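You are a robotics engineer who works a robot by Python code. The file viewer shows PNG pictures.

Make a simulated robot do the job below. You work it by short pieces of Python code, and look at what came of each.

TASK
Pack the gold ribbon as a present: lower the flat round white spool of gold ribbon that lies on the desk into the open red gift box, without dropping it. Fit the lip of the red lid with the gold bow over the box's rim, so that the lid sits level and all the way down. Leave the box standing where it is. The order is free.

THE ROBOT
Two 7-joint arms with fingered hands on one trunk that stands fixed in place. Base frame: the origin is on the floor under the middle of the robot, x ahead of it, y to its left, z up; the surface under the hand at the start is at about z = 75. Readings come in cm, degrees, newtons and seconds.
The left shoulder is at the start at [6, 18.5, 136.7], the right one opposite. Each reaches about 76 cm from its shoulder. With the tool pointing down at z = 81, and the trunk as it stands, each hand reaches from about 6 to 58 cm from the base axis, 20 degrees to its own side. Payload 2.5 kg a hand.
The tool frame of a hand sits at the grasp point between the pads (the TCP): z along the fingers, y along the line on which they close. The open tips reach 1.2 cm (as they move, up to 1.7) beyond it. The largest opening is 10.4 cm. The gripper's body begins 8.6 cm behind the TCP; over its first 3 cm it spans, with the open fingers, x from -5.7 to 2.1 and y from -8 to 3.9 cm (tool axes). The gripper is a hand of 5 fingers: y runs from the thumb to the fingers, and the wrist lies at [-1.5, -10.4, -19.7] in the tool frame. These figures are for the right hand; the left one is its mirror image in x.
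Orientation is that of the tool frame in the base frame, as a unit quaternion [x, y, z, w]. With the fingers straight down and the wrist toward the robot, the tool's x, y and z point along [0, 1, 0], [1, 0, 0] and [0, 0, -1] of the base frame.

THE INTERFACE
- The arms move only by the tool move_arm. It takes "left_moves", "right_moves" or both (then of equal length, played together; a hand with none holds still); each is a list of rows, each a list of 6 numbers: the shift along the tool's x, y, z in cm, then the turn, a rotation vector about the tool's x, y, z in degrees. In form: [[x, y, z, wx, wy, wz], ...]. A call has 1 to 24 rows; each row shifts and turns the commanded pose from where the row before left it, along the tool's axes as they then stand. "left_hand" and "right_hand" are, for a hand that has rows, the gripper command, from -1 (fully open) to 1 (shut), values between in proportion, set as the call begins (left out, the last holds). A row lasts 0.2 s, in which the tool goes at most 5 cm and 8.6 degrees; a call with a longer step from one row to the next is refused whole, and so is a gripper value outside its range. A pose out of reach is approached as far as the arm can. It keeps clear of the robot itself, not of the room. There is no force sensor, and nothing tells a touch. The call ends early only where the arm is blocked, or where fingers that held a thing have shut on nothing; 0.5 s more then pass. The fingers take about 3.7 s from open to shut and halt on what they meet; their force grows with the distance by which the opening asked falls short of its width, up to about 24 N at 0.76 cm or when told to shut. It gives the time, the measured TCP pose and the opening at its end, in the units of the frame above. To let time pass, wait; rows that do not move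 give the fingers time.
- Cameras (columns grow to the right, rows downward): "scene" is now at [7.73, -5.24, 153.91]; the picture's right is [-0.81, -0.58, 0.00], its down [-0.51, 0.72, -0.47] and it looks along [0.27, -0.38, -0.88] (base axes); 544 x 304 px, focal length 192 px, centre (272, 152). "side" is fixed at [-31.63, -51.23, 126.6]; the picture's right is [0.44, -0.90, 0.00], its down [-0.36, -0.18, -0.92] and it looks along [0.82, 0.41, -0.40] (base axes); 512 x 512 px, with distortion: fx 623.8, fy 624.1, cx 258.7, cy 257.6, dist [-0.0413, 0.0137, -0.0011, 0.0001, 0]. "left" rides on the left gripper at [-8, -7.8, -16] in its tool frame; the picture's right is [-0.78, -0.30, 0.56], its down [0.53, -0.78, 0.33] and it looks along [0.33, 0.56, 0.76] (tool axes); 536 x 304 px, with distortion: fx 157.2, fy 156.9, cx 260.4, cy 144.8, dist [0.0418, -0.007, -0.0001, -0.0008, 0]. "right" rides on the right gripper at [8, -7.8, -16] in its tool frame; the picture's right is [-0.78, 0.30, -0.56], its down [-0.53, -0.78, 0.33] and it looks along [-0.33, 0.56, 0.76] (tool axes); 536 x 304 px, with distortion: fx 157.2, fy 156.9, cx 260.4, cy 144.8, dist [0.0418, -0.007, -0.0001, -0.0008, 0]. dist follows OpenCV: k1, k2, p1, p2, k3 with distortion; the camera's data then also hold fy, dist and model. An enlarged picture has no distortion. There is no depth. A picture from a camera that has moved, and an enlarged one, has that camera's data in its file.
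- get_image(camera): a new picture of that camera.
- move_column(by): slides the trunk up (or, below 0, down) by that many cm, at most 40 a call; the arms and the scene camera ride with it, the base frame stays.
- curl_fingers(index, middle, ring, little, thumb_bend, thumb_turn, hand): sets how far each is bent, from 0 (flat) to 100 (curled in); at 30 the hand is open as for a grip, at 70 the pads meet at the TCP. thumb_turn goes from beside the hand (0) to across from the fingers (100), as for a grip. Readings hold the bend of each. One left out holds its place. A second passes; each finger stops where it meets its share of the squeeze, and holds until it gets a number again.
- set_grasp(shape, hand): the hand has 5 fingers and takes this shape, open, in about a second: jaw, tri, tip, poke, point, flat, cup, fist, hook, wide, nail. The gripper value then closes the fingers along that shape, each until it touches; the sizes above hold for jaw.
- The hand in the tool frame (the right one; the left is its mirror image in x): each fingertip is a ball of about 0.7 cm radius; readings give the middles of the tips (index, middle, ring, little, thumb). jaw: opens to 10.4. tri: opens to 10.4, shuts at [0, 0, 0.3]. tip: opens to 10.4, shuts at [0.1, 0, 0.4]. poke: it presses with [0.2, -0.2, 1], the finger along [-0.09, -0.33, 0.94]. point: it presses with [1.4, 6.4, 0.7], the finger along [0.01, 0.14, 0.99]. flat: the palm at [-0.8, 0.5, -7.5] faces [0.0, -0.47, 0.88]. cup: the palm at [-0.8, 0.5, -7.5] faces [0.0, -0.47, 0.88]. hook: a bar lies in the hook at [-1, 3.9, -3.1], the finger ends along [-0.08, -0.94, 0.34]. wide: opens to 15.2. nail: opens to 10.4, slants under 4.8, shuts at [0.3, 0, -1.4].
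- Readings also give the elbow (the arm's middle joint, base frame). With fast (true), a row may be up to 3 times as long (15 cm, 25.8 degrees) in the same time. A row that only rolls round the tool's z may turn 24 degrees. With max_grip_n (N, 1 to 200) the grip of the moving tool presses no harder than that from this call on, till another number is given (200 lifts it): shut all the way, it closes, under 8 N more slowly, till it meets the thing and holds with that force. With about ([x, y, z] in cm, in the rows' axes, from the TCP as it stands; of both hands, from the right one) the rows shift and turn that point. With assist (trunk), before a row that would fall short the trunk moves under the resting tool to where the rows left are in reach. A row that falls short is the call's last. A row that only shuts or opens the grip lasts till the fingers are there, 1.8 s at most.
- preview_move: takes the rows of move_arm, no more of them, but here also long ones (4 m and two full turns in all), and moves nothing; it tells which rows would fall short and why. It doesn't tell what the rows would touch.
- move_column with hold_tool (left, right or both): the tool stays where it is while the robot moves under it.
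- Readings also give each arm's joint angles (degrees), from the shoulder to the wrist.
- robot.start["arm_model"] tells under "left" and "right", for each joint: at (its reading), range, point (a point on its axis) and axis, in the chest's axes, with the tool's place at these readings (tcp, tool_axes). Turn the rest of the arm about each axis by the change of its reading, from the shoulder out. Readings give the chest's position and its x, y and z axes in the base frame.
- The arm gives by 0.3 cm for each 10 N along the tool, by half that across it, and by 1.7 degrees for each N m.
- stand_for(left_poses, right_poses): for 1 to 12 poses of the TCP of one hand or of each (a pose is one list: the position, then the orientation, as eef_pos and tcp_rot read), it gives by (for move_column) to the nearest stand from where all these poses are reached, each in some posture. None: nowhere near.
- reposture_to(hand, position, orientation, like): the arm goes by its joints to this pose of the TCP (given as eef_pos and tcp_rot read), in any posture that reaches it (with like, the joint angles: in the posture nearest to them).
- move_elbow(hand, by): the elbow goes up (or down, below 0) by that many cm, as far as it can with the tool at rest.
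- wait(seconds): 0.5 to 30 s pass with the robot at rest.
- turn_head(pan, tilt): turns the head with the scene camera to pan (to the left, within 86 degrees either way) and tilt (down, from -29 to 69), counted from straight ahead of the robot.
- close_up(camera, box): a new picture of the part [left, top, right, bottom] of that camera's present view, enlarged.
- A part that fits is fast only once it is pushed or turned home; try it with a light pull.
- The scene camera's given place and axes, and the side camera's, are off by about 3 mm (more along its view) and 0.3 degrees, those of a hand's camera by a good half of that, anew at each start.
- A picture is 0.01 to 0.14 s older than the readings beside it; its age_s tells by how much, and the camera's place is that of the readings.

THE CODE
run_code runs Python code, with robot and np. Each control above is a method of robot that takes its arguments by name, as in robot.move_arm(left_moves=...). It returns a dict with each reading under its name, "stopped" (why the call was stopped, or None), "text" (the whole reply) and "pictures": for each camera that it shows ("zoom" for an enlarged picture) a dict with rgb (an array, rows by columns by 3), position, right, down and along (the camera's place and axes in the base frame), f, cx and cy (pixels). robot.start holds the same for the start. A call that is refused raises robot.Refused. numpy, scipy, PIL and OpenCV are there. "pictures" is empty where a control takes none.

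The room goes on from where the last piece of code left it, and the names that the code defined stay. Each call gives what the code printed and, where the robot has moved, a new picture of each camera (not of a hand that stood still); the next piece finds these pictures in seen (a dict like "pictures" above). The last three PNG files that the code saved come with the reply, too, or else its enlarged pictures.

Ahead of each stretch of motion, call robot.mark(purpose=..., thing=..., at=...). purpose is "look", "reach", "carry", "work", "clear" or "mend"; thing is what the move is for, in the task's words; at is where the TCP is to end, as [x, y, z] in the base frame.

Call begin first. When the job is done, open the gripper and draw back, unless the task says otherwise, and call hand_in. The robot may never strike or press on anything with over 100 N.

Request:
begin()

```text
The code runs in /workdir/runs/start0.
clock: 0.0
left_eef_pos: [32.31, -2.76, 105.18]
left_tcp_rot: [0.707, 0.707, 0.0, 0.0]
left_width: 10.39
left_shape: jaw
left_bend: [30.0, 30.0, 30.0, 30.0, 30.0, 97.0]
left_fingertips: [[-0.62, 5.82, 0.28], [1.11, 5.93, 0.34], [2.85, 5.98, 0.0], [4.25, 5.68, -1.9], [0.01, -5.94, 0.18]]
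left_joint angles: [8.4, 0.5, -55.1, 125.0, -23.8, -105.9, 44.7]
left_elbow: [11.08, 17.27, 109.89]
right_eef_pos: [32.79, -42.46, 105.76]
right_tcp_rot: [0.706, 0.708, 0.0, -0.001]
right_width: 10.37
right_shape: jaw
right_bend: [30.0, 30.0, 30.0, 30.0, 30.0, 97.0]
right_fingertips: [[0.58, 5.79, 0.3], [-1.11, 5.9, 0.41], [-2.83, 5.92, -0.02], [-4.29, 5.77, -1.8], [0.03, -5.88, 0.18]]
right_joint angles: [-56.9, 60.0, 46.7, 113.8, 69.1, -47.2, 1.3]
right_elbow: [-3.34, -42.88, 128.83]
trunk travel left (down, up): [-76.2, 17.8]
chest position: [0.04, 0.0, 136.73]
chest axes: [[1.0, 0.0002, 0.0], [-0.0002, 1.0, 0.0], [0.0, 0.0, 1.0]]
head pan, tilt: [-54.6, 61.9]
at 0 s; pictures: scene, right, left, side
```

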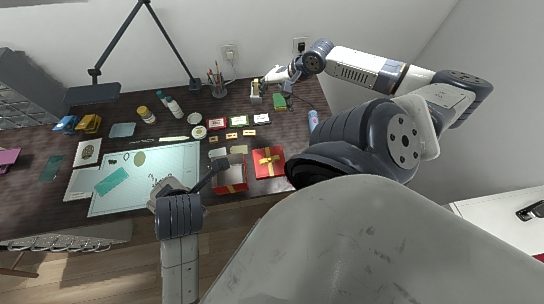

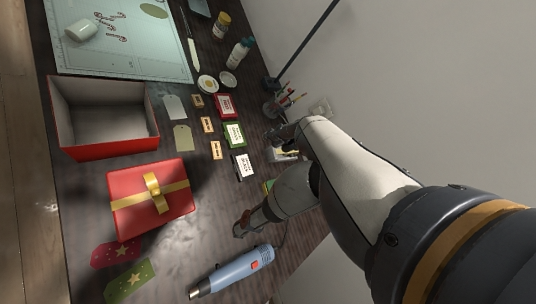

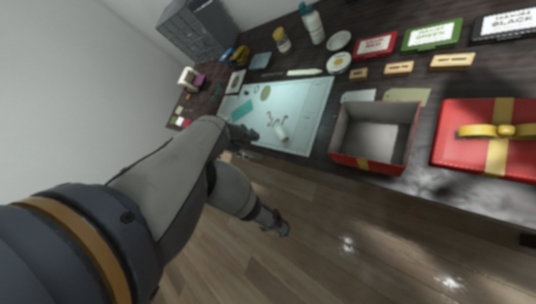

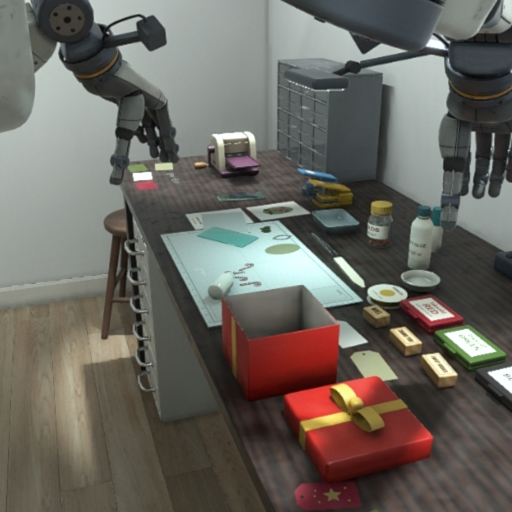

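```python
import os, json
from PIL import Image
print(os.listdir('.'))
s=robot.start
print(s.keys())
for k,p in s['pictures'].items():
    print(k,{a:(b if a!='rgb' else b.shape) for a,b in p.items()})
print(s['arm_model'])
z1=robot.close_up(camera='scene',box=[170,100,310,200])
z2=robot.close_up(camera='side',box=[200,250,460,510])
z3=robot.close_up(camera='right',box=[30,50,270,260])
for z in (z1,z2,z3):
    p=z['pictures']['zoom']; print({a:(b if a!='rgb' else b.shape) for a,b in p.items()})
```

```text
['now.json', '.link', '.new', '.mark', '.shown', 'printed.txt', 'pics']
dict_keys(['stopped', 'text', 'clock', 'left_eef_pos', 'left_tcp_rot', 'left_width', 'left_shape', 'left_bend', 'left_fingertips', 'left_joint angles', 'left_elbow', 'right_eef_pos', 'right_tcp_rot', 'right_width', 'right_shape', 'right_bend', 'right_fingertips', 'right_joint angles', 'right_elbow', 'trunk travel left (down, up)', 'chest position', 'chest axes', 'head pan, tilt', 'pictures', 'arm_model'])
scene {'position': array([  7.73,  -5.24, 153.91]), 'right': array([-0.8147, -0.5798,  0.    ]), 'down': array([-0.5115,  0.7188, -0.4708]), 'along': array([ 0.273 , -0.3836, -0.8822]), 'f': 192.5, 'cx': 272.0, 'cy': 152.0, 'age_s': 0.125, 'rgb': (304, 544, 3)}
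right {'position': array([ 25.02, -34.6 , 121.72]), 'right': array([ 0.2974, -0.776 ,  0.5562]), 'down': array([-0.7765, -0.5354, -0.332 ]), 'along': array([ 0.5555, -0.3332, -0.7618]), 'f': 157.2, 'cx': 260.4, 'cy': 144.8, 'fy': 156.9, 'dist': array([ 0.0418, -0.007 , -0.0001, -0.0008,  0.    ]), 'model': 'radial', 'age_s': 0.103, 'rgb': (304, 536, 3)}
left {'position': array([ 24.56, -10.86, 121.21]), 'right': array([-0.2953, -0.7759, -0.5575]), 'down': array([-0.7765,  0.5349, -0.333 ]), 'along': array([ 0.5565,  0.3344, -0.7605]), 'f': 157.2, 'cx': 260.4, 'cy': 144.8, 'fy': 156.9, 'dist': array([ 0.0418, -0.007 , -0.0001, -0.0008,  0.    ]), 'model': 'radial', 'age_s': 0.116, 'rgb': (304, 536, 3)}
side {'position': array([-31.63, -51.23, 126.6 ]), 'right': array([ 0.4437, -0.8962,  0.    ]), 'down': array([-0.3566, -0.1766, -0.9174]), 'along': array([ 0.8222,  0.407 , -0.3979]), 'f': 623.8, 'cx': 258.7, 'cy': 257.6, 'fy': 624.1, 'dist': array([-0.0413,  0.0137, -0.0011,  0.0001,  0.    ]), 'model': 'radial', 'age_s': 0.129, 'rgb': (512, 512, 3)}
{'left': {'at': [8.44, 0.54, -55.06, 124.97, -23.75, -105.9, 44.74], 'range': [[-66.0, 170.0], [-23.0, 147.0], [-147.0, 147.0], [2.0, 144.0], [-164.0, 164.0], [-115.0, 115.0], [-172.0, 172.0]], 'point': [[6.0, 12.62, 0.0], [6.0, 18.5, 0.0], [7.19, 18.58, -8.01], [11.1, 17.11, -26.55], [15.16, 10.56, -22.85], [21.9, -1.41, -11.72], [25.21, -1.41, -16.11]], 'axis': [[0.0, -1.0, 0.0], [0.9892, 0.0, 0.1467], [-0.1467, -0.0094, 0.9891], [-0.81, -0.5728, -0.1256], [-0.3811, 0.6771, -0.6295], [-0.5619, -0.7104, -0.4238], [-0.6017, -0.0006, 0.7987]], 'slides': [False, False, False, False, False, False, False], 'tcp': [32.34, -2.9, -31.45], 'tool_axes': [[-0.0004, 1.0, 0.0005], [1.0, 0.0004, -0.0002], [-0.0002, 0.0005, -1.0]]}, 'right':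 {'at': [-56.93, 60.04, 46.72, 113.84, 69.07, -47.24, 1.3], 'range': [[-66.0, 170.0], [-23.0, 147.0], [-147.0, 147.0], [2.0, 144.0], [-164.0, 164.0], [-115.0, 115.0], [-172.0, 172.0]], 'point': [[6.0, -12.62, 0.0], [6.0, -18.5, 0.0], [2.61, -25.52, -2.21], [-3.49, -42.62, -7.82], [4.75, -44.35, -9.34], [22.33, -44.04, -11.12], [25.64, -44.04, -15.51]], 'axis': [[0.0, -1.0, 0.0], [-0.5457, 0.0, 0.838], [-0.4185, -0.8664, -0.2725], [0.1004, -0.3424, 0.9342], [0.9948, 0.0177, -0.1005], [0.0192, -0.9997, 0.0139], [0.6018, 0.0004, -0.7986]], 'slides': [False, False, False, False, False, False, False], 'tcp': [32.78, -42.54, -30.84], 'tool_axes': [[-0.0011, 1.0, -0.0003], [1.0, 0.0011, 0.0], [0.0, -0.0003, -1.0]]}}
{'position': array([  7.73,  -5.24, 153.91]), 'right': array([-0.8147, -0.5798,  0.    ]), 'down': array([-0.5115,  0.7188, -0.4708]), 'along': array([ 0.273 , -0.3836, -0.8822]), 'f': 585.2, 'cx': 369.3, 'cy': 158.1, 'age_s': 0.125, 'rgb': (304, 544, 3)}
{'position': array([-31.63, -51.23, 126.6 ]), 'right': array([ 0.4437, -0.8962,  0.    ]), 'down': array([-0.3566, -0.1766, -0.9174]), 'along': array([ 0.8222,  0.407 , -0.3979]), 'f': 1214.9, 'cx': 115.3, 'cy': 14.7, 'age_s': 0.129, 'rgb': (512, 512, 3)}
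{'position': array([ 25.02, -34.6 , 121.72]), 'right': array([ 0.2974, -0.776 ,  0.5562]), 'down': array([-0.7765, -0.5354, -0.332 ]), 'along': array([ 0.5555, -0.3332, -0.7618]), 'f': 232.7, 'cx': 401.3, 'cy': 138.6, 'age_s': 0.103, 'rgb': (306, 536, 3)}
at 0 s; pictures: 002_zoom.png, 003_zoom.png, 004_zoom.png
```

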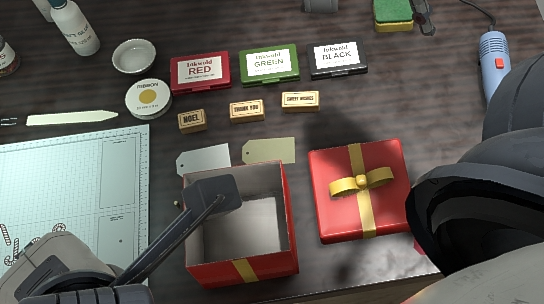

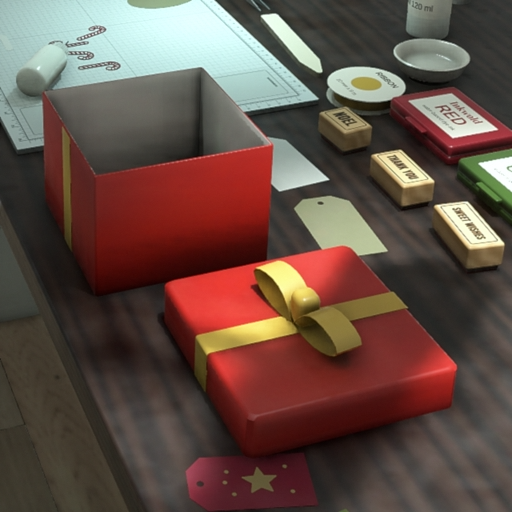

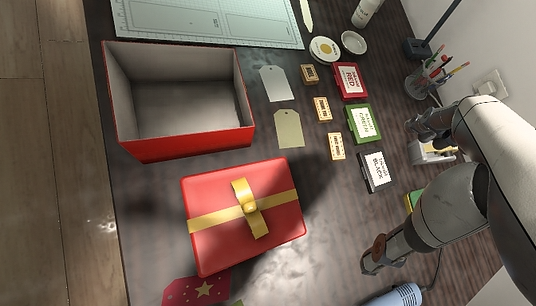

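```python
import cv2
from scipy.spatial.transform import Rotation as Rot
from scipy.optimize import least_squares
np.set_printoptions(precision=2,suppress=True,linewidth=150)
def cu(cam,box):
    return robot.close_up(camera=cam,box=[int(b) for b in box])['pictures']['zoom']
def ray(p,u,v):
    fy=p.get('fy',p['f'])
    if 'dist' in p:
        K=np.array([[p['f'],0,p['cx']],[0,fy,p['cy']],[0,0,1]])
        x,y=cv2.undistortPointsIter(np.array([[[u,v]]],float),K,np.array(p['dist'],float),None,None,(3,100,1e-9))[0,0]
    else:
        x,y=(u-p['cx'])/p['f'],(v-p['cy'])/fy
    d=p['along']+x*p['right']+y*p['down']
    return np.array(p['position'],float),d/np.linalg.norm(d)
def onz(p,u,v,z):
    o,d=ray(p,u,v); return o+d*(z-o[2])/d[2]
def proj(p,P):
    P=np.atleast_2d(np.array(P,float))-p['position']
    z=P@p['along']; x=P@p['right']/z; y=P@p['down']/z
    if 'dist' in p:
        k1,k2,p1,p2,k3=p['dist']; r2=x*x+y*y; c=1+k1*r2+k2*r2*r2+k3*r2**3
        x,y=x*c+2*p1*x*y+p2*(r2+2*x*x), y*c+p1*(r2+2*y*y)+2*p2*x*y
    return np.c_[p['cx']+p['f']*x,p['cy']+p.get('fy',p['f'])*y]
def tri(obs):
    A=np.zeros((3,3));b=np.zeros(3);rs=[]
    for p,u,v in obs:
        o,d=ray(p,u,v);M=np.eye(3)-np.outer(d,d);A+=M;b+=M@o;rs.append((M,o))
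    P=np.linalg.solve(A,b)
    return P,[round(float(np.linalg.norm(M@(P-o))),2) for M,o in rs]
def show(p,name,k=2,grid=50,pts=None,lines=None,gain=1):
    im=np.clip(p['rgb'].astype(float)*gain,0,255).astype(np.uint8)
    im=cv2.resize(im,None,fx=k,fy=k,interpolation=cv2.INTER_CUBIC)
    h,w=p['rgb'].shape[:2]
    if grid:
        for x in range(0,w,grid):
            cv2.putText(im,str(x),(x*k+2,12),0,0.4,(0,255,255),1)
            for y in range(0,h,grid):
                cv2.drawMarker(im,(x*k,y*k),(0,255,255),cv2.MARKER_CROSS,7,1)
        for y in range(0,h,grid): cv2.putText(im,str(y),(2,y*k-2),0,0.4,(0,255,255),1)
    if pts is not None:
        for u,v in proj(p,pts): cv2.circle(im,(int(round(u*k)),int(round(v*k))),2,(0,255,0),-1)
    if lines is not None:
        for L in lines:
            uv=proj(p,L)*k-0.5
            cv2.polylines(im,[np.round(uv*16).astype(np.int32)],False,(0,255,0),1,cv2.LINE_AA,4)
    Image.fromarray(im).save(name)
sp_sc=cu('scene',[160,105,250,155])
sp_si=cu('side',[345,255,435,345])
sp_r=cu('right',[165,60,255,111])
sp_l=cu('left',[295,35,385,86])
show(sp_sc,'a.png');show(sp_si,'b.png');show(sp_r,'c.png')
```

```text
at 0 s; pictures: a.png, b.png, c.png
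```

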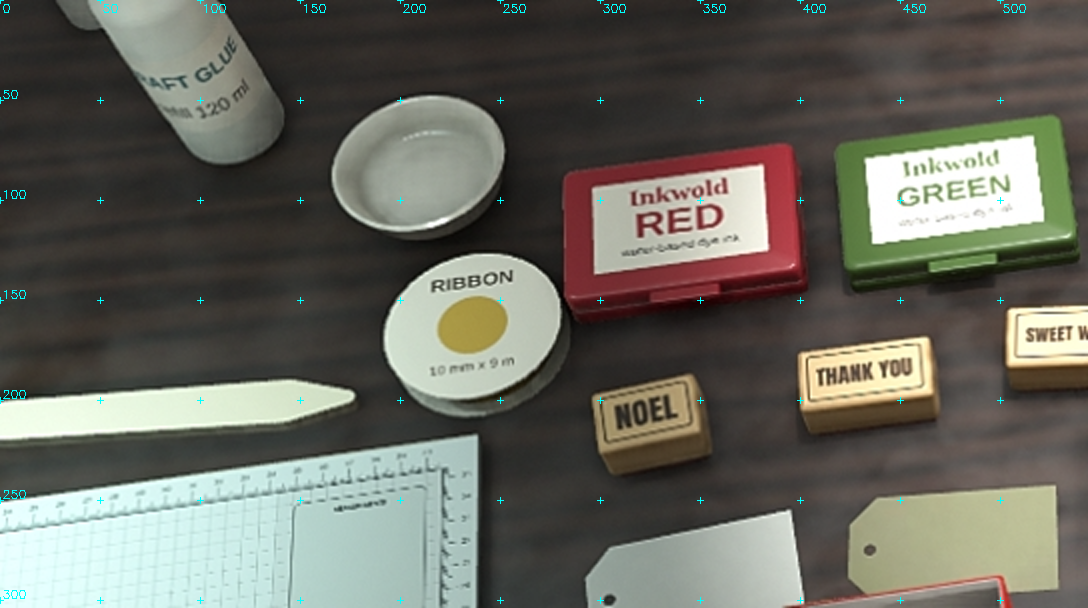

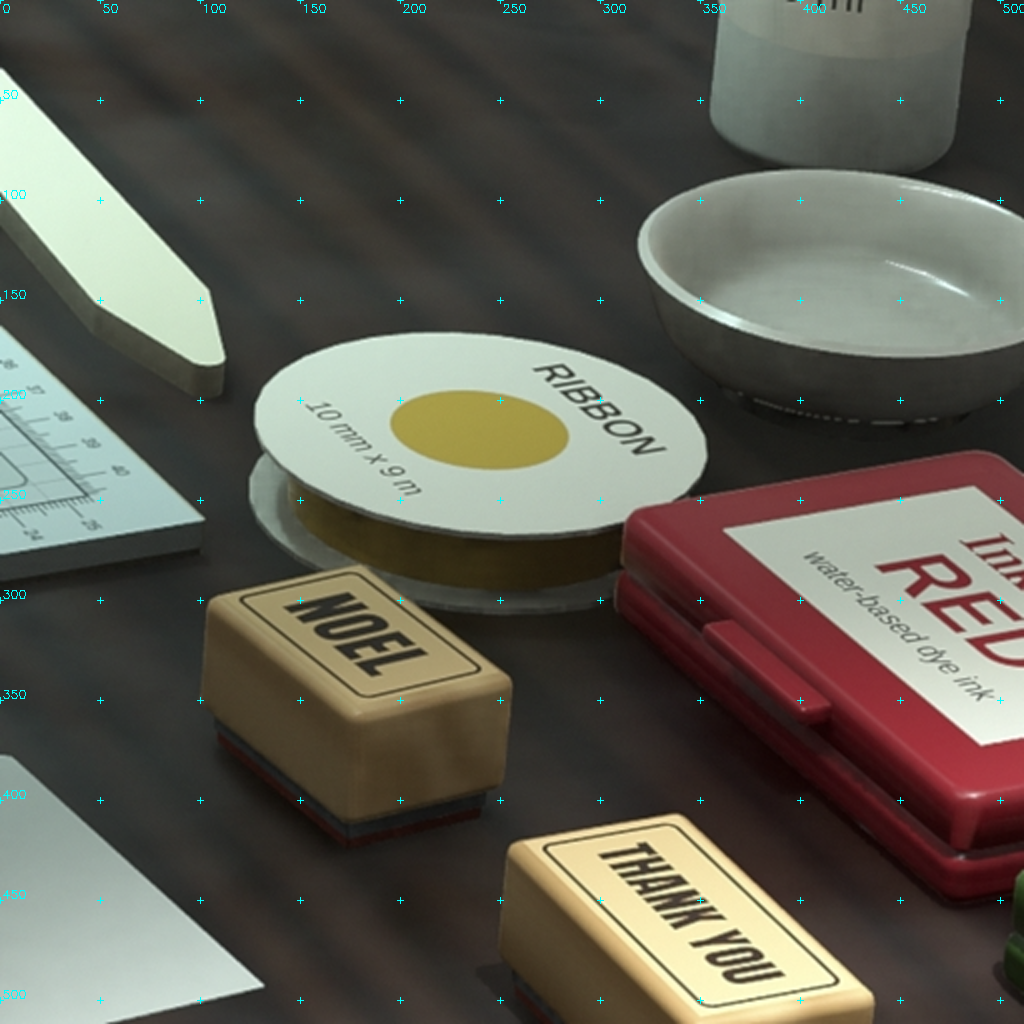

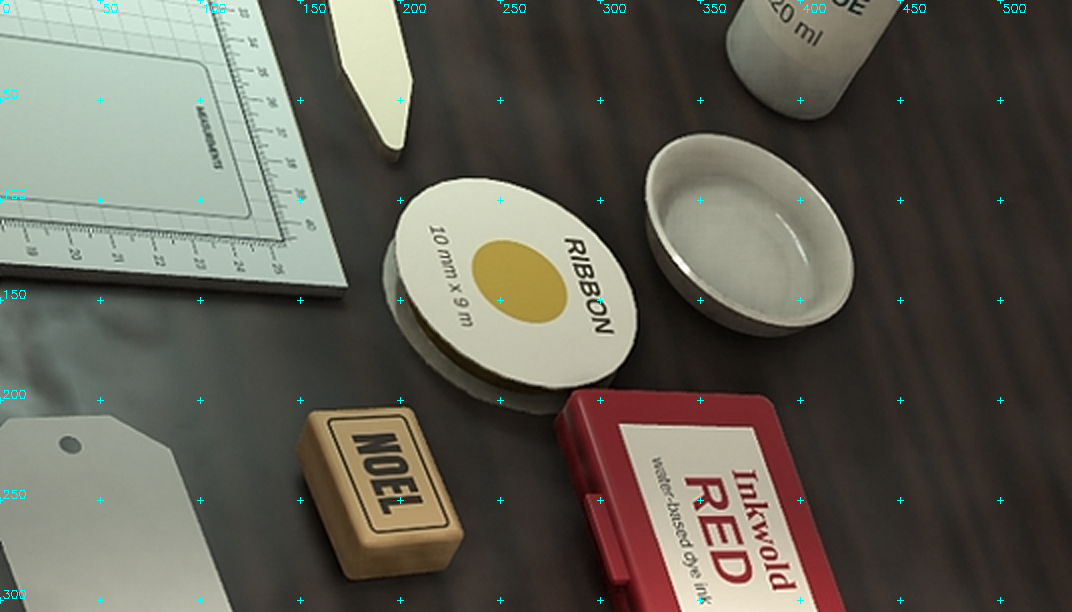

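```python
T=lambda *o: tri([(p,u/2,v/2) for p,u,v in o])
print('spool c',T((sp_sc,472,324),(sp_si,479.5,429.5),(sp_r,519.5,281.5)))
print('mat corner top',T((sp_sc,477,435),(sp_si,204,519),(sp_r,347,287)))
print('folder tip',T((sp_sc,355,397),(sp_si,212,364),(sp_r,395,150)))
print('red label',T((sp_sc,595,275),(sp_si,724,528),(sp_r,619,424)))
print('red label2',T((sp_sc,592,186),(sp_si,975,487),(sp_r,754,428)))
bx_sc=cu('scene',[195,140,300,199])
bx_si=cu('side',[212,275,347,410])
bx_r=cu('right',[30,68,200,165])
bx_l=cu('left',[300,90,450,180])
show(bx_sc,'a.png');show(bx_si,'b.png');show(bx_r,'c.png')
```

```text
spool c (array([ 66.86, -27.69,  76.82]), [0.28, 0.24, 0.04])
mat corner top (array([ 63.54, -24.32,  76.01]), [0.29, 0.24, 0.06])
folder tip (array([ 68.76, -22.8 ,  76.04]), [0.33, 0.25, 0.08])
red label (array([ 64.24, -32.13,  77.32]), [0.34, 0.26, 0.09])
red label2 (array([ 67.42, -35.25,  77.28]), [0.27, 0.21, 0.07])
at 0 s; pictures: a.png, b.png, c.png
```

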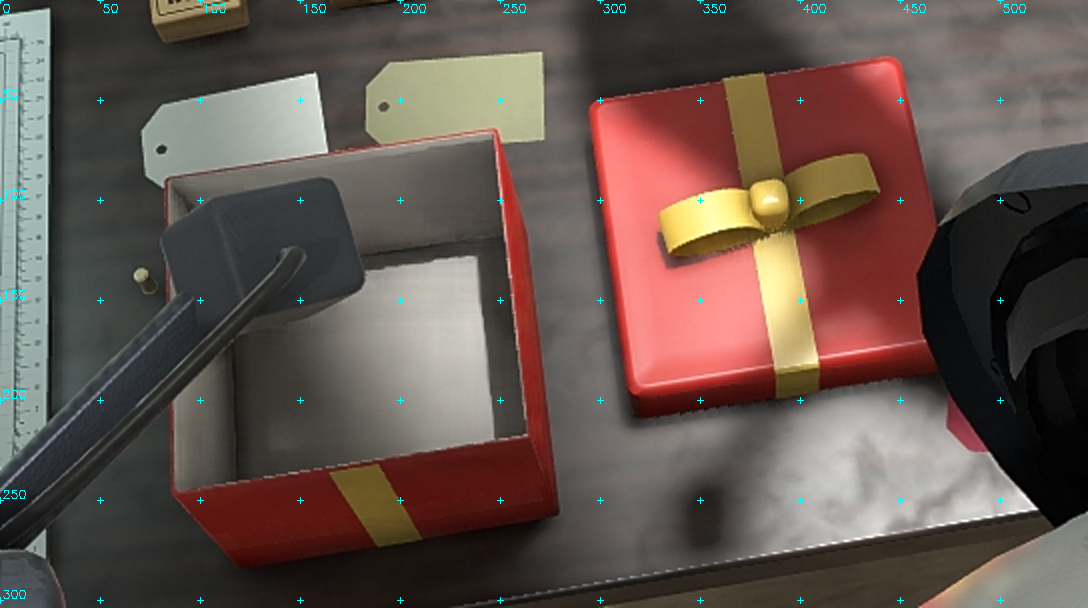

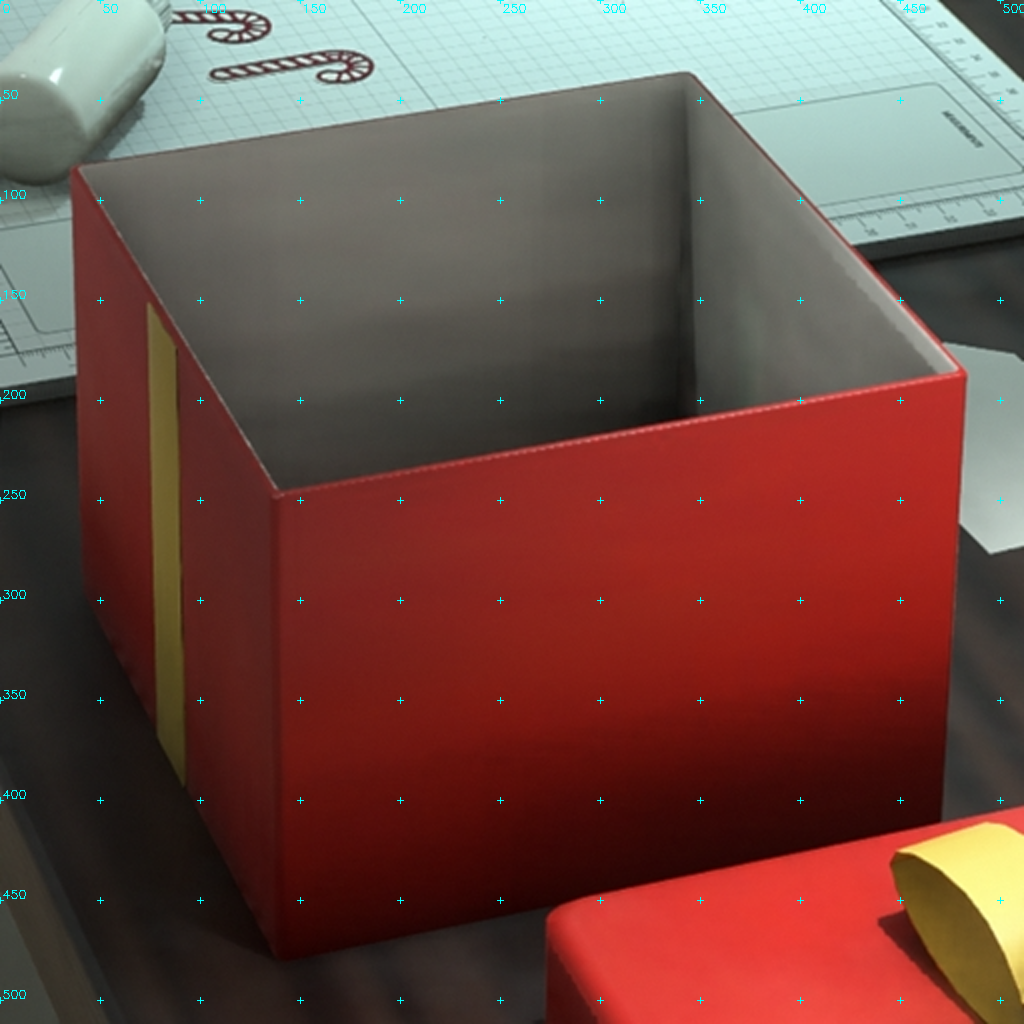

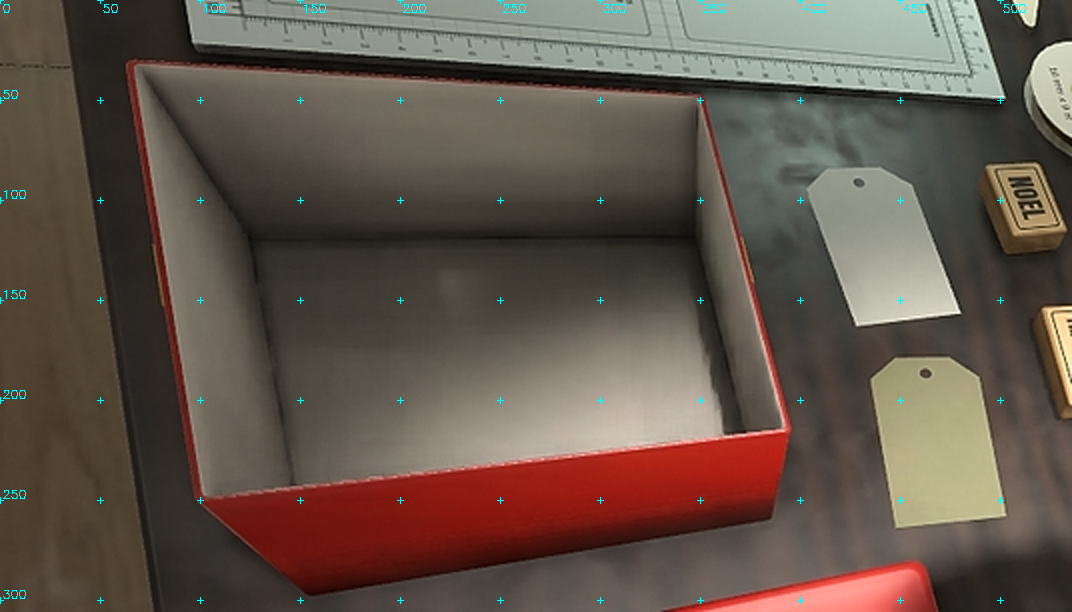

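```python
# corners: NL (near-left as seen from desk front), FL, FR, NR
B={}
B['NL']=T((bx_sc,172,493),(bx_si,72,168),(bx_r,127,61))
B['FL']=T((bx_sc,165,177),(bx_si,692,71),(bx_r,703,95))
B['FR']=T((bx_sc,498,128),(bx_si,966,372),(bx_r,791,430))
B['NR']=T((bx_sc,531,437),(bx_si,277,497),(bx_r,198,501))
B['NRb']=T((bx_sc,559,515),(bx_si,281,961),(bx_r,307,596))
for k,v in B.items(): print(k,v)
c=[B[k][0] for k in ('NL','FL','FR','NR')]
for i in range(4):
    d=c[(i+1)%4]-c[i]; print(np.linalg.norm(d),np.degrees(np.arctan2(d[1],d[0])))
print(np.mean(c,0))
ld_sc=cu('scene',[228,137,318,188])
ld_si=cu('side',[278,345,438,505])
ld_r=cu('right',[80,152,245,246])
ld_l=cu('left',[395,90,536,190])
show(ld_sc,'a.png');show(ld_si,'b.png');show(ld_r,'c.png')
```

```text
NL (array([ 38.72, -10.14,  84.98]), [0.16, 0.17, 0.02])
FL (array([ 47.91, -19.27,  84.96]), [0.25, 0.2, 0.06])
FR (array([ 38.72, -28.41,  85.  ]), [0.24, 0.15, 0.1])
NR (array([ 29.59, -19.27,  84.95]), [0.2, 0.2, 0.01])
NRb (array([ 29.57, -19.28,  75.42]), [0.21, 0.2, 0.01])
12.957391336522765 -44.82742696373292
12.95779538850303 -135.15028603994796
12.92095727172712 134.93682825417167
12.904440684759791 45.01110888234838
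[ 38.73 -19.27  84.97]
at 0 s; pictures: a.png, b.png, c.png
```

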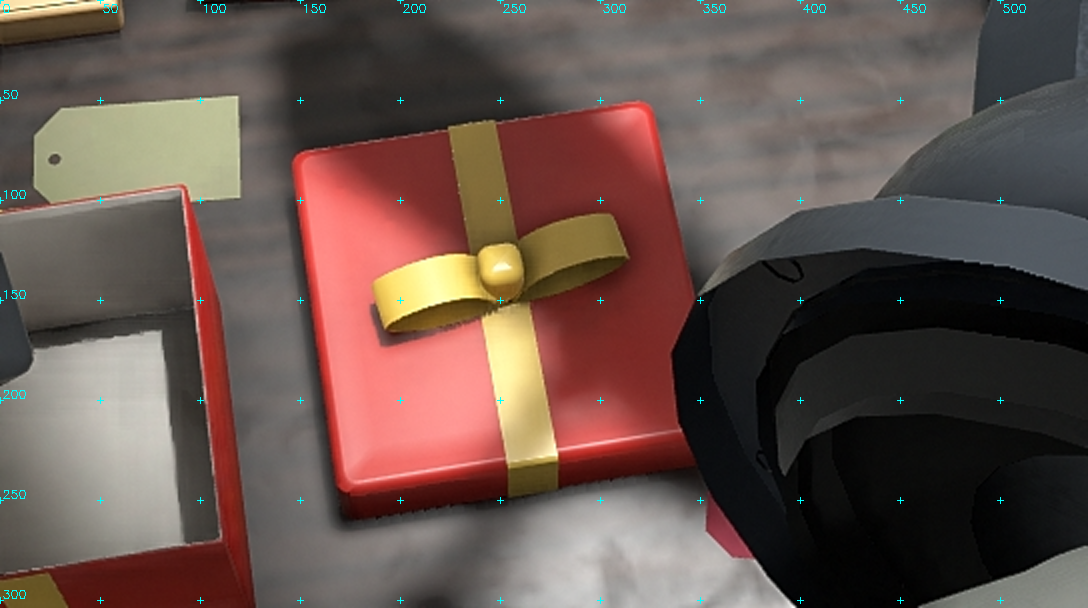

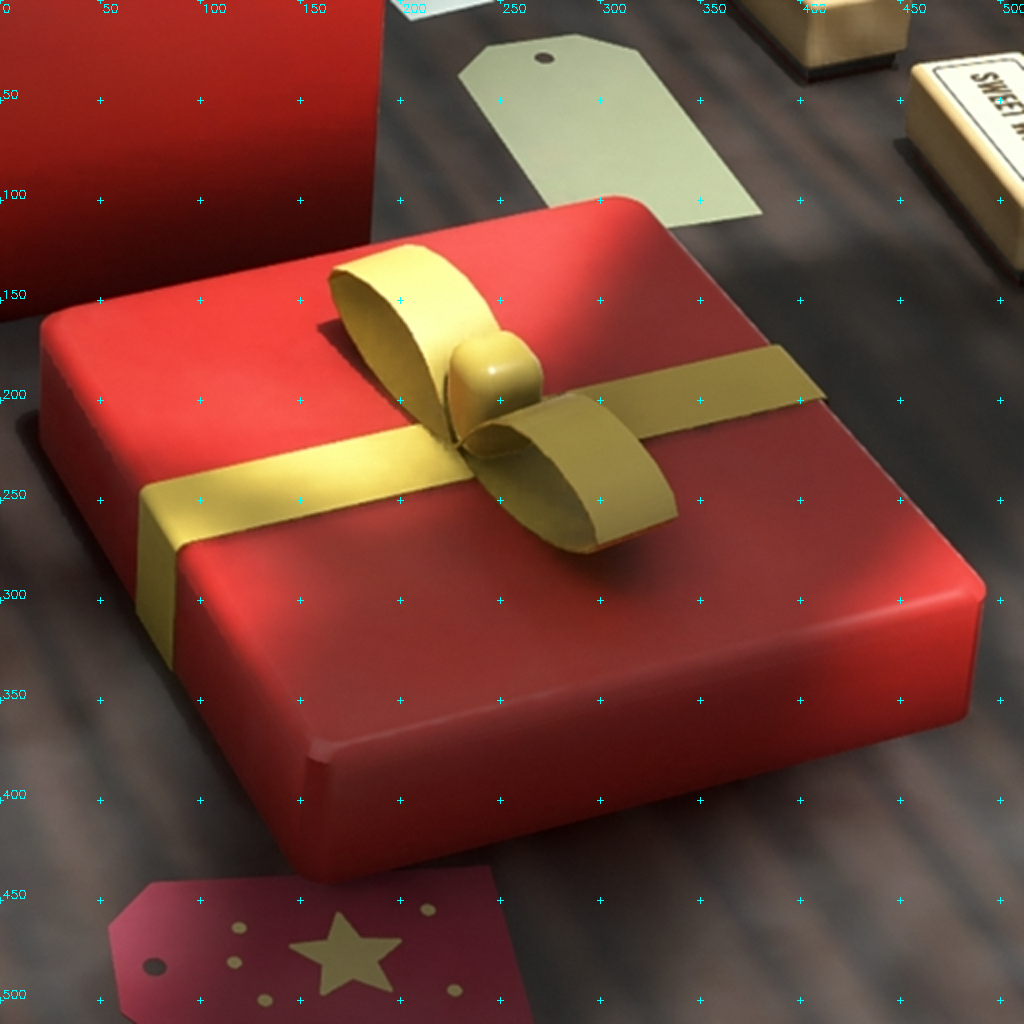

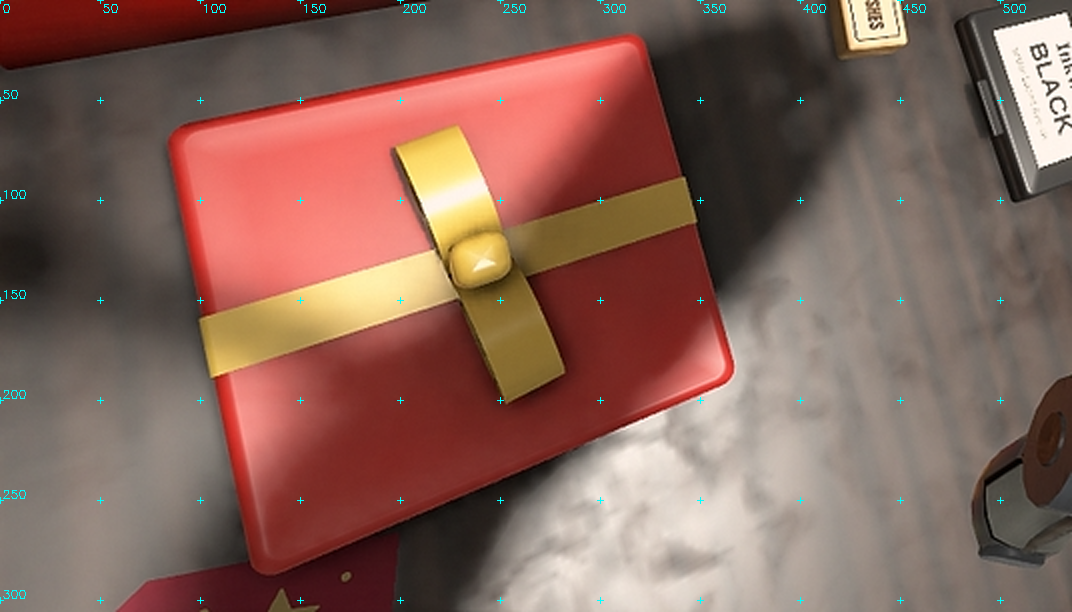

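```python
Lr={}
Lr['NL']=T((ld_sc,507,463),(ld_si,140,490),(ld_r,200,319))
Lr['NR']=T((ld_sc,556,456),(ld_si,177,547),(ld_r,212,377))
Lr['FL']=T((ld_sc,448,126),(ld_si,777,345),(ld_r,685,177))
Lr['FR']=T((ld_sc,496,120),(ld_si,826,398),(ld_r,697,222))
for k,v in Lr.items(): print(k,v)
n=(Lr['NL'][0]+Lr['NR'][0])/2; f=(Lr['FL'][0]+Lr['FR'][0])/2
print((n+f)/2,np.linalg.norm(f-n),np.degrees(np.arctan2((f-n)[1],(f-n)[0])))
print('bot',T((ld_sc,558,490),(ld_si,173,669)))
print('knot',T((ld_sc,501,268),(ld_si,495,380),(ld_r,481,259)))
print('loopR near tip',T((ld_sc,629,257),(ld_si,597,544),(ld_r,506,403)))
print('loopR far tip',T((ld_sc,617,218),(ld_si,678,514),(ld_r,565,372)))
print('loopL near tip',T((ld_sc,382,322),(ld_si,329,274),(ld_r,395,149)))
# top-down ortho from scene + others
def ortho(p,z,x0,x1,y0,y1,res=0.05):
    xs=np.arange(x1,x0,-res); ys=np.arange(y1,y0,-res)
    X,Y=np.meshgrid(xs,ys,indexing='ij')
    uv=proj(p,np.c_[X.ravel(),Y.ravel(),np.full(X.size,z)]).reshape(*X.shape,2).astype(np.float32)-0.5
    im=cv2.remap(p['rgb'],uv[...,0],uv[...,1],cv2.INTER_CUBIC)
    for x in range(int(np.ceil(x0)),int(x1)+1):
        for y in range(int(np.ceil(y0)),int(y1)+1):
            if x%2==0 and y%2==0: cv2.drawMarker(im,(int((y1-y)/res),int((x1-x)/res)),(0,255,255),cv2.MARKER_CROSS,5,1)
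        if x%2==0: cv2.putText(im,str(x),(2,int((x1-x)/res)),0,0.4,(0,255,255),1)
    for y in range(int(np.ceil(y0)),int(y1)+1):
        if y%2==0: cv2.putText(im,str(y),(int((y1-y)/res)-12,12),0,0.35,(0,255,255),1)
    return im
Image.fromarray(np.hstack([ortho(sp_sc,76.7,55,81,-40,-15),ortho(sp_r,76.7,55,81,-40,-15)])).save('a.png')
show(ld_l,'b.png');show(bx_l,'c.png')
```

```text
NL (array([ 25.31, -28.52,  78.31]), [0.1, 0.08, 0.06])
NR (array([ 24.08, -29.76,  78.29]), [0.13, 0.11, 0.07])
FL (array([ 35.13, -38.31,  78.33]), [0.21, 0.11, 0.13])
FR (array([ 33.84, -39.59,  78.32]), [0.23, 0.14, 0.1])
[ 29.59 -34.04  78.31] 13.860863890259228 -45.053210766557896
bot (array([ 24. , -29.7,  75.4]), [0.21, 0.21])
knot (array([ 29.59, -34.05,  79.78]), [0.19, 0.15, 0.06])
loopR near tip (array([ 26.13, -37.18,  79.51]), [0.16, 0.12, 0.07])
loopR far tip (array([ 27.49, -38.26,  79.55]), [0.26, 0.18, 0.09])
loopL near tip (array([ 31.67, -29.9 ,  79.65]), [0.15, 0.12, 0.14])
at 0 s; pictures: a.png, b.png, c.png
```

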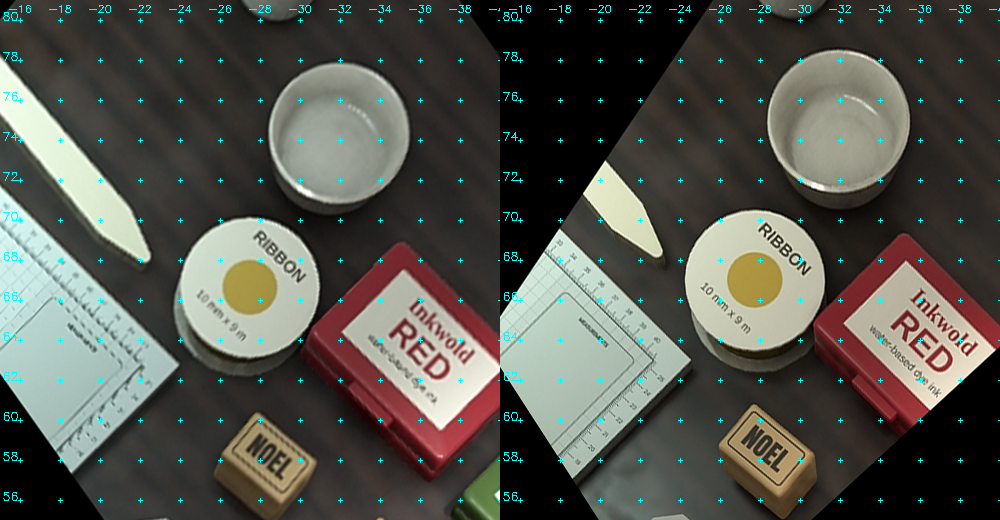

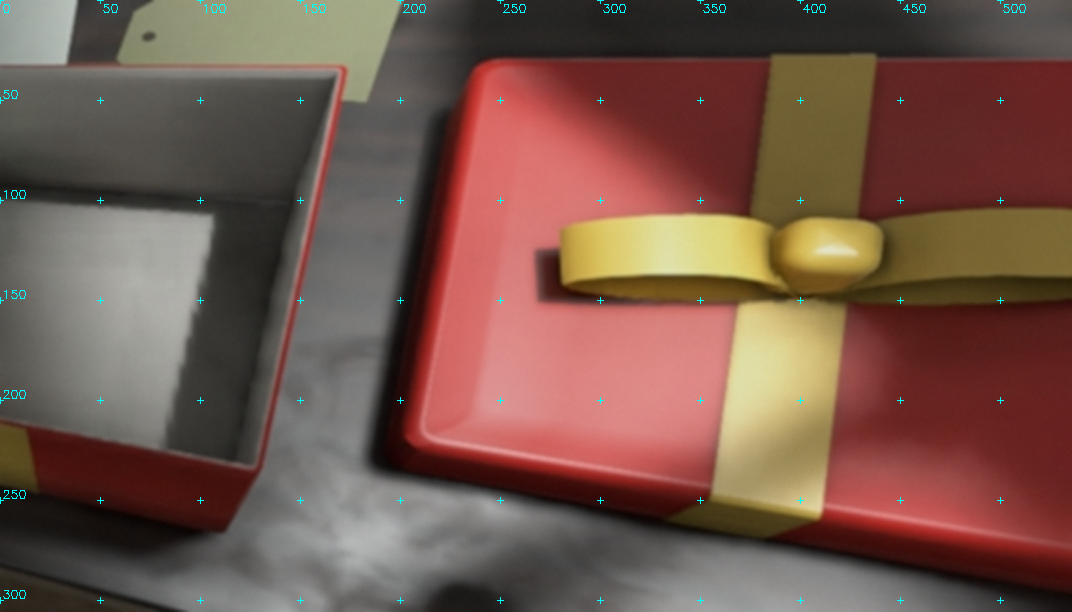

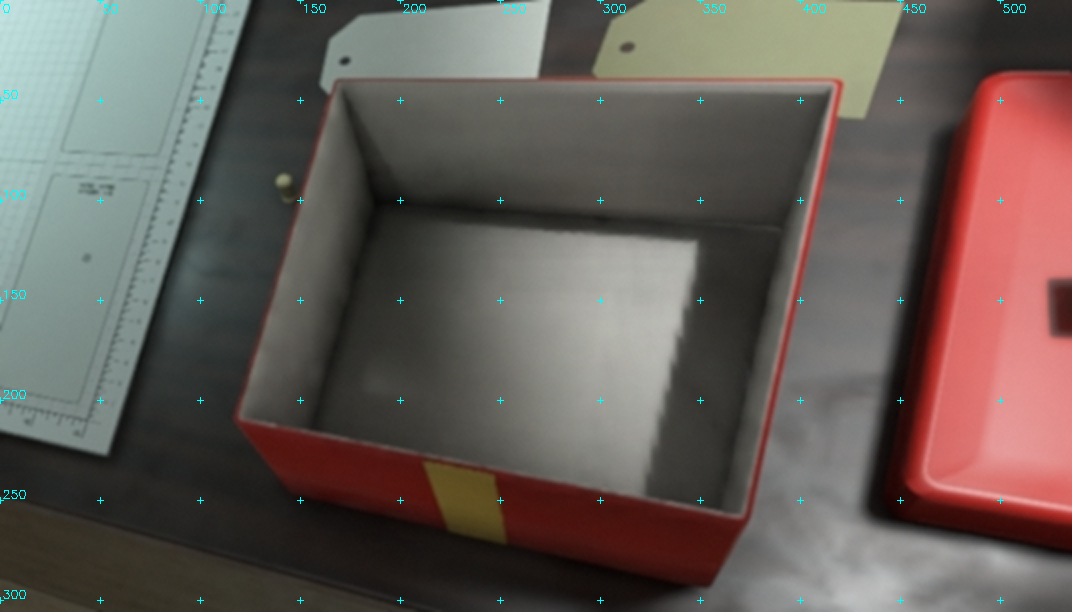

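```python
R0=np.array([[0,1,0],[1,0,0],[0,0,-1.]]).T
def Rt(yaw,tx=0,ty=0):
    return Rot.from_euler('z',yaw,degrees=True).as_matrix()@R0@Rot.from_rotvec(np.radians([tx,ty,0])).as_matrix()
def pose(P,R): return [float(x) for x in P]+[float(x) for x in Rot.from_matrix(R).as_quat()]
SP=np.array([66.86,-27.69,76.9])
for yaw in (-10,0,10,15,20):
    for tx,ty in ((0,0),(0,-5),(0,-10),(-3,-5),(-3,-10)):
        R=Rt(yaw,tx,ty); w=SP+R@[-1.5,-10.45,-19.72]
        r=robot.stand_for(right_poses=[pose(SP,R)])
        print(yaw,tx,ty,w,round(np.hypot(w[0]-6,w[1]+18.5),1),r['text'][:200].replace('\n',' '))
h1=cu('side',[50,0,250,200]); h2=cu('side',[362,80,512,230]); h3=cu('side',[260,0,512,252])
show(h1,'a.png',gain=1.5);show(h2,'b.png',gain=1.8);show(h3,'c.png',gain=1.3)
```

```text
-10 0 0 [ 56.31 -27.35  96.62] 51.1 by: None
-10 0 -5 [ 56.61 -25.65  96.68] 51.1 by: None
-10 0 -10 [ 56.91 -23.96  96.58] 51.2 by: None
-10 -3 -5 [ 55.6 -25.5  96.1] 50.1 by: -40.0
-10 -3 -10 [ 55.89 -23.83  96.01] 50.2 by: -40.0
0 0 0 [ 56.41 -29.19  96.62] 51.5 by: None
0 0 -5 [ 56.41 -27.47  96.68] 51.2 by: None
0 0 -10 [ 56.41 -25.74  96.58] 50.9 by: None
0 -3 -5 [ 55.39 -27.49  96.1 ] 50.2 by: -40.0
0 -3 -10 [ 55.39 -25.79  96.01] 49.9 by: -40.0
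10 0 0 [ 56.83 -30.98  96.62] 52.3 by: None
10 0 -5 [ 56.53 -29.28  96.68] 51.7 by: None
10 0 -10 [ 56.23 -27.59  96.58] 51.0 by: None
10 -3 -5 [ 55.53 -29.48  96.1 ] 50.7 by: None
10 -3 -10 [ 55.24 -27.81  96.01] 50.1 by: -40.0
15 0 0 [ 57.15 -31.84  96.62] 52.9 by: None
15 0 -5 [ 56.71 -30.18  96.68] 52.0 by: None
15 0 -10 [ 56.26 -28.51  96.58] 51.2 by: None
15 -3 -5 [ 55.73 -30.47  96.1 ] 51.1 by: None
15 -3 -10 [ 55.29 -28.83  96.01] 50.4 by: -40.0
20 0 0 [ 57.55 -32.67  96.62] 53.5 by: None
20 0 -5 [ 56.96 -31.05  96.68] 52.5 by: None
20 0 -10 [ 56.37 -29.43  96.58] 51.5 by: None
20 -3 -5 [ 56.01 -31.43  96.1 ] 51.7 by: None
20 -3 -10 [ 55.43 -29.83  96.01] 50.7 by: None
at 0 s; pictures: scene, side, a.png, b.png, c.png
```

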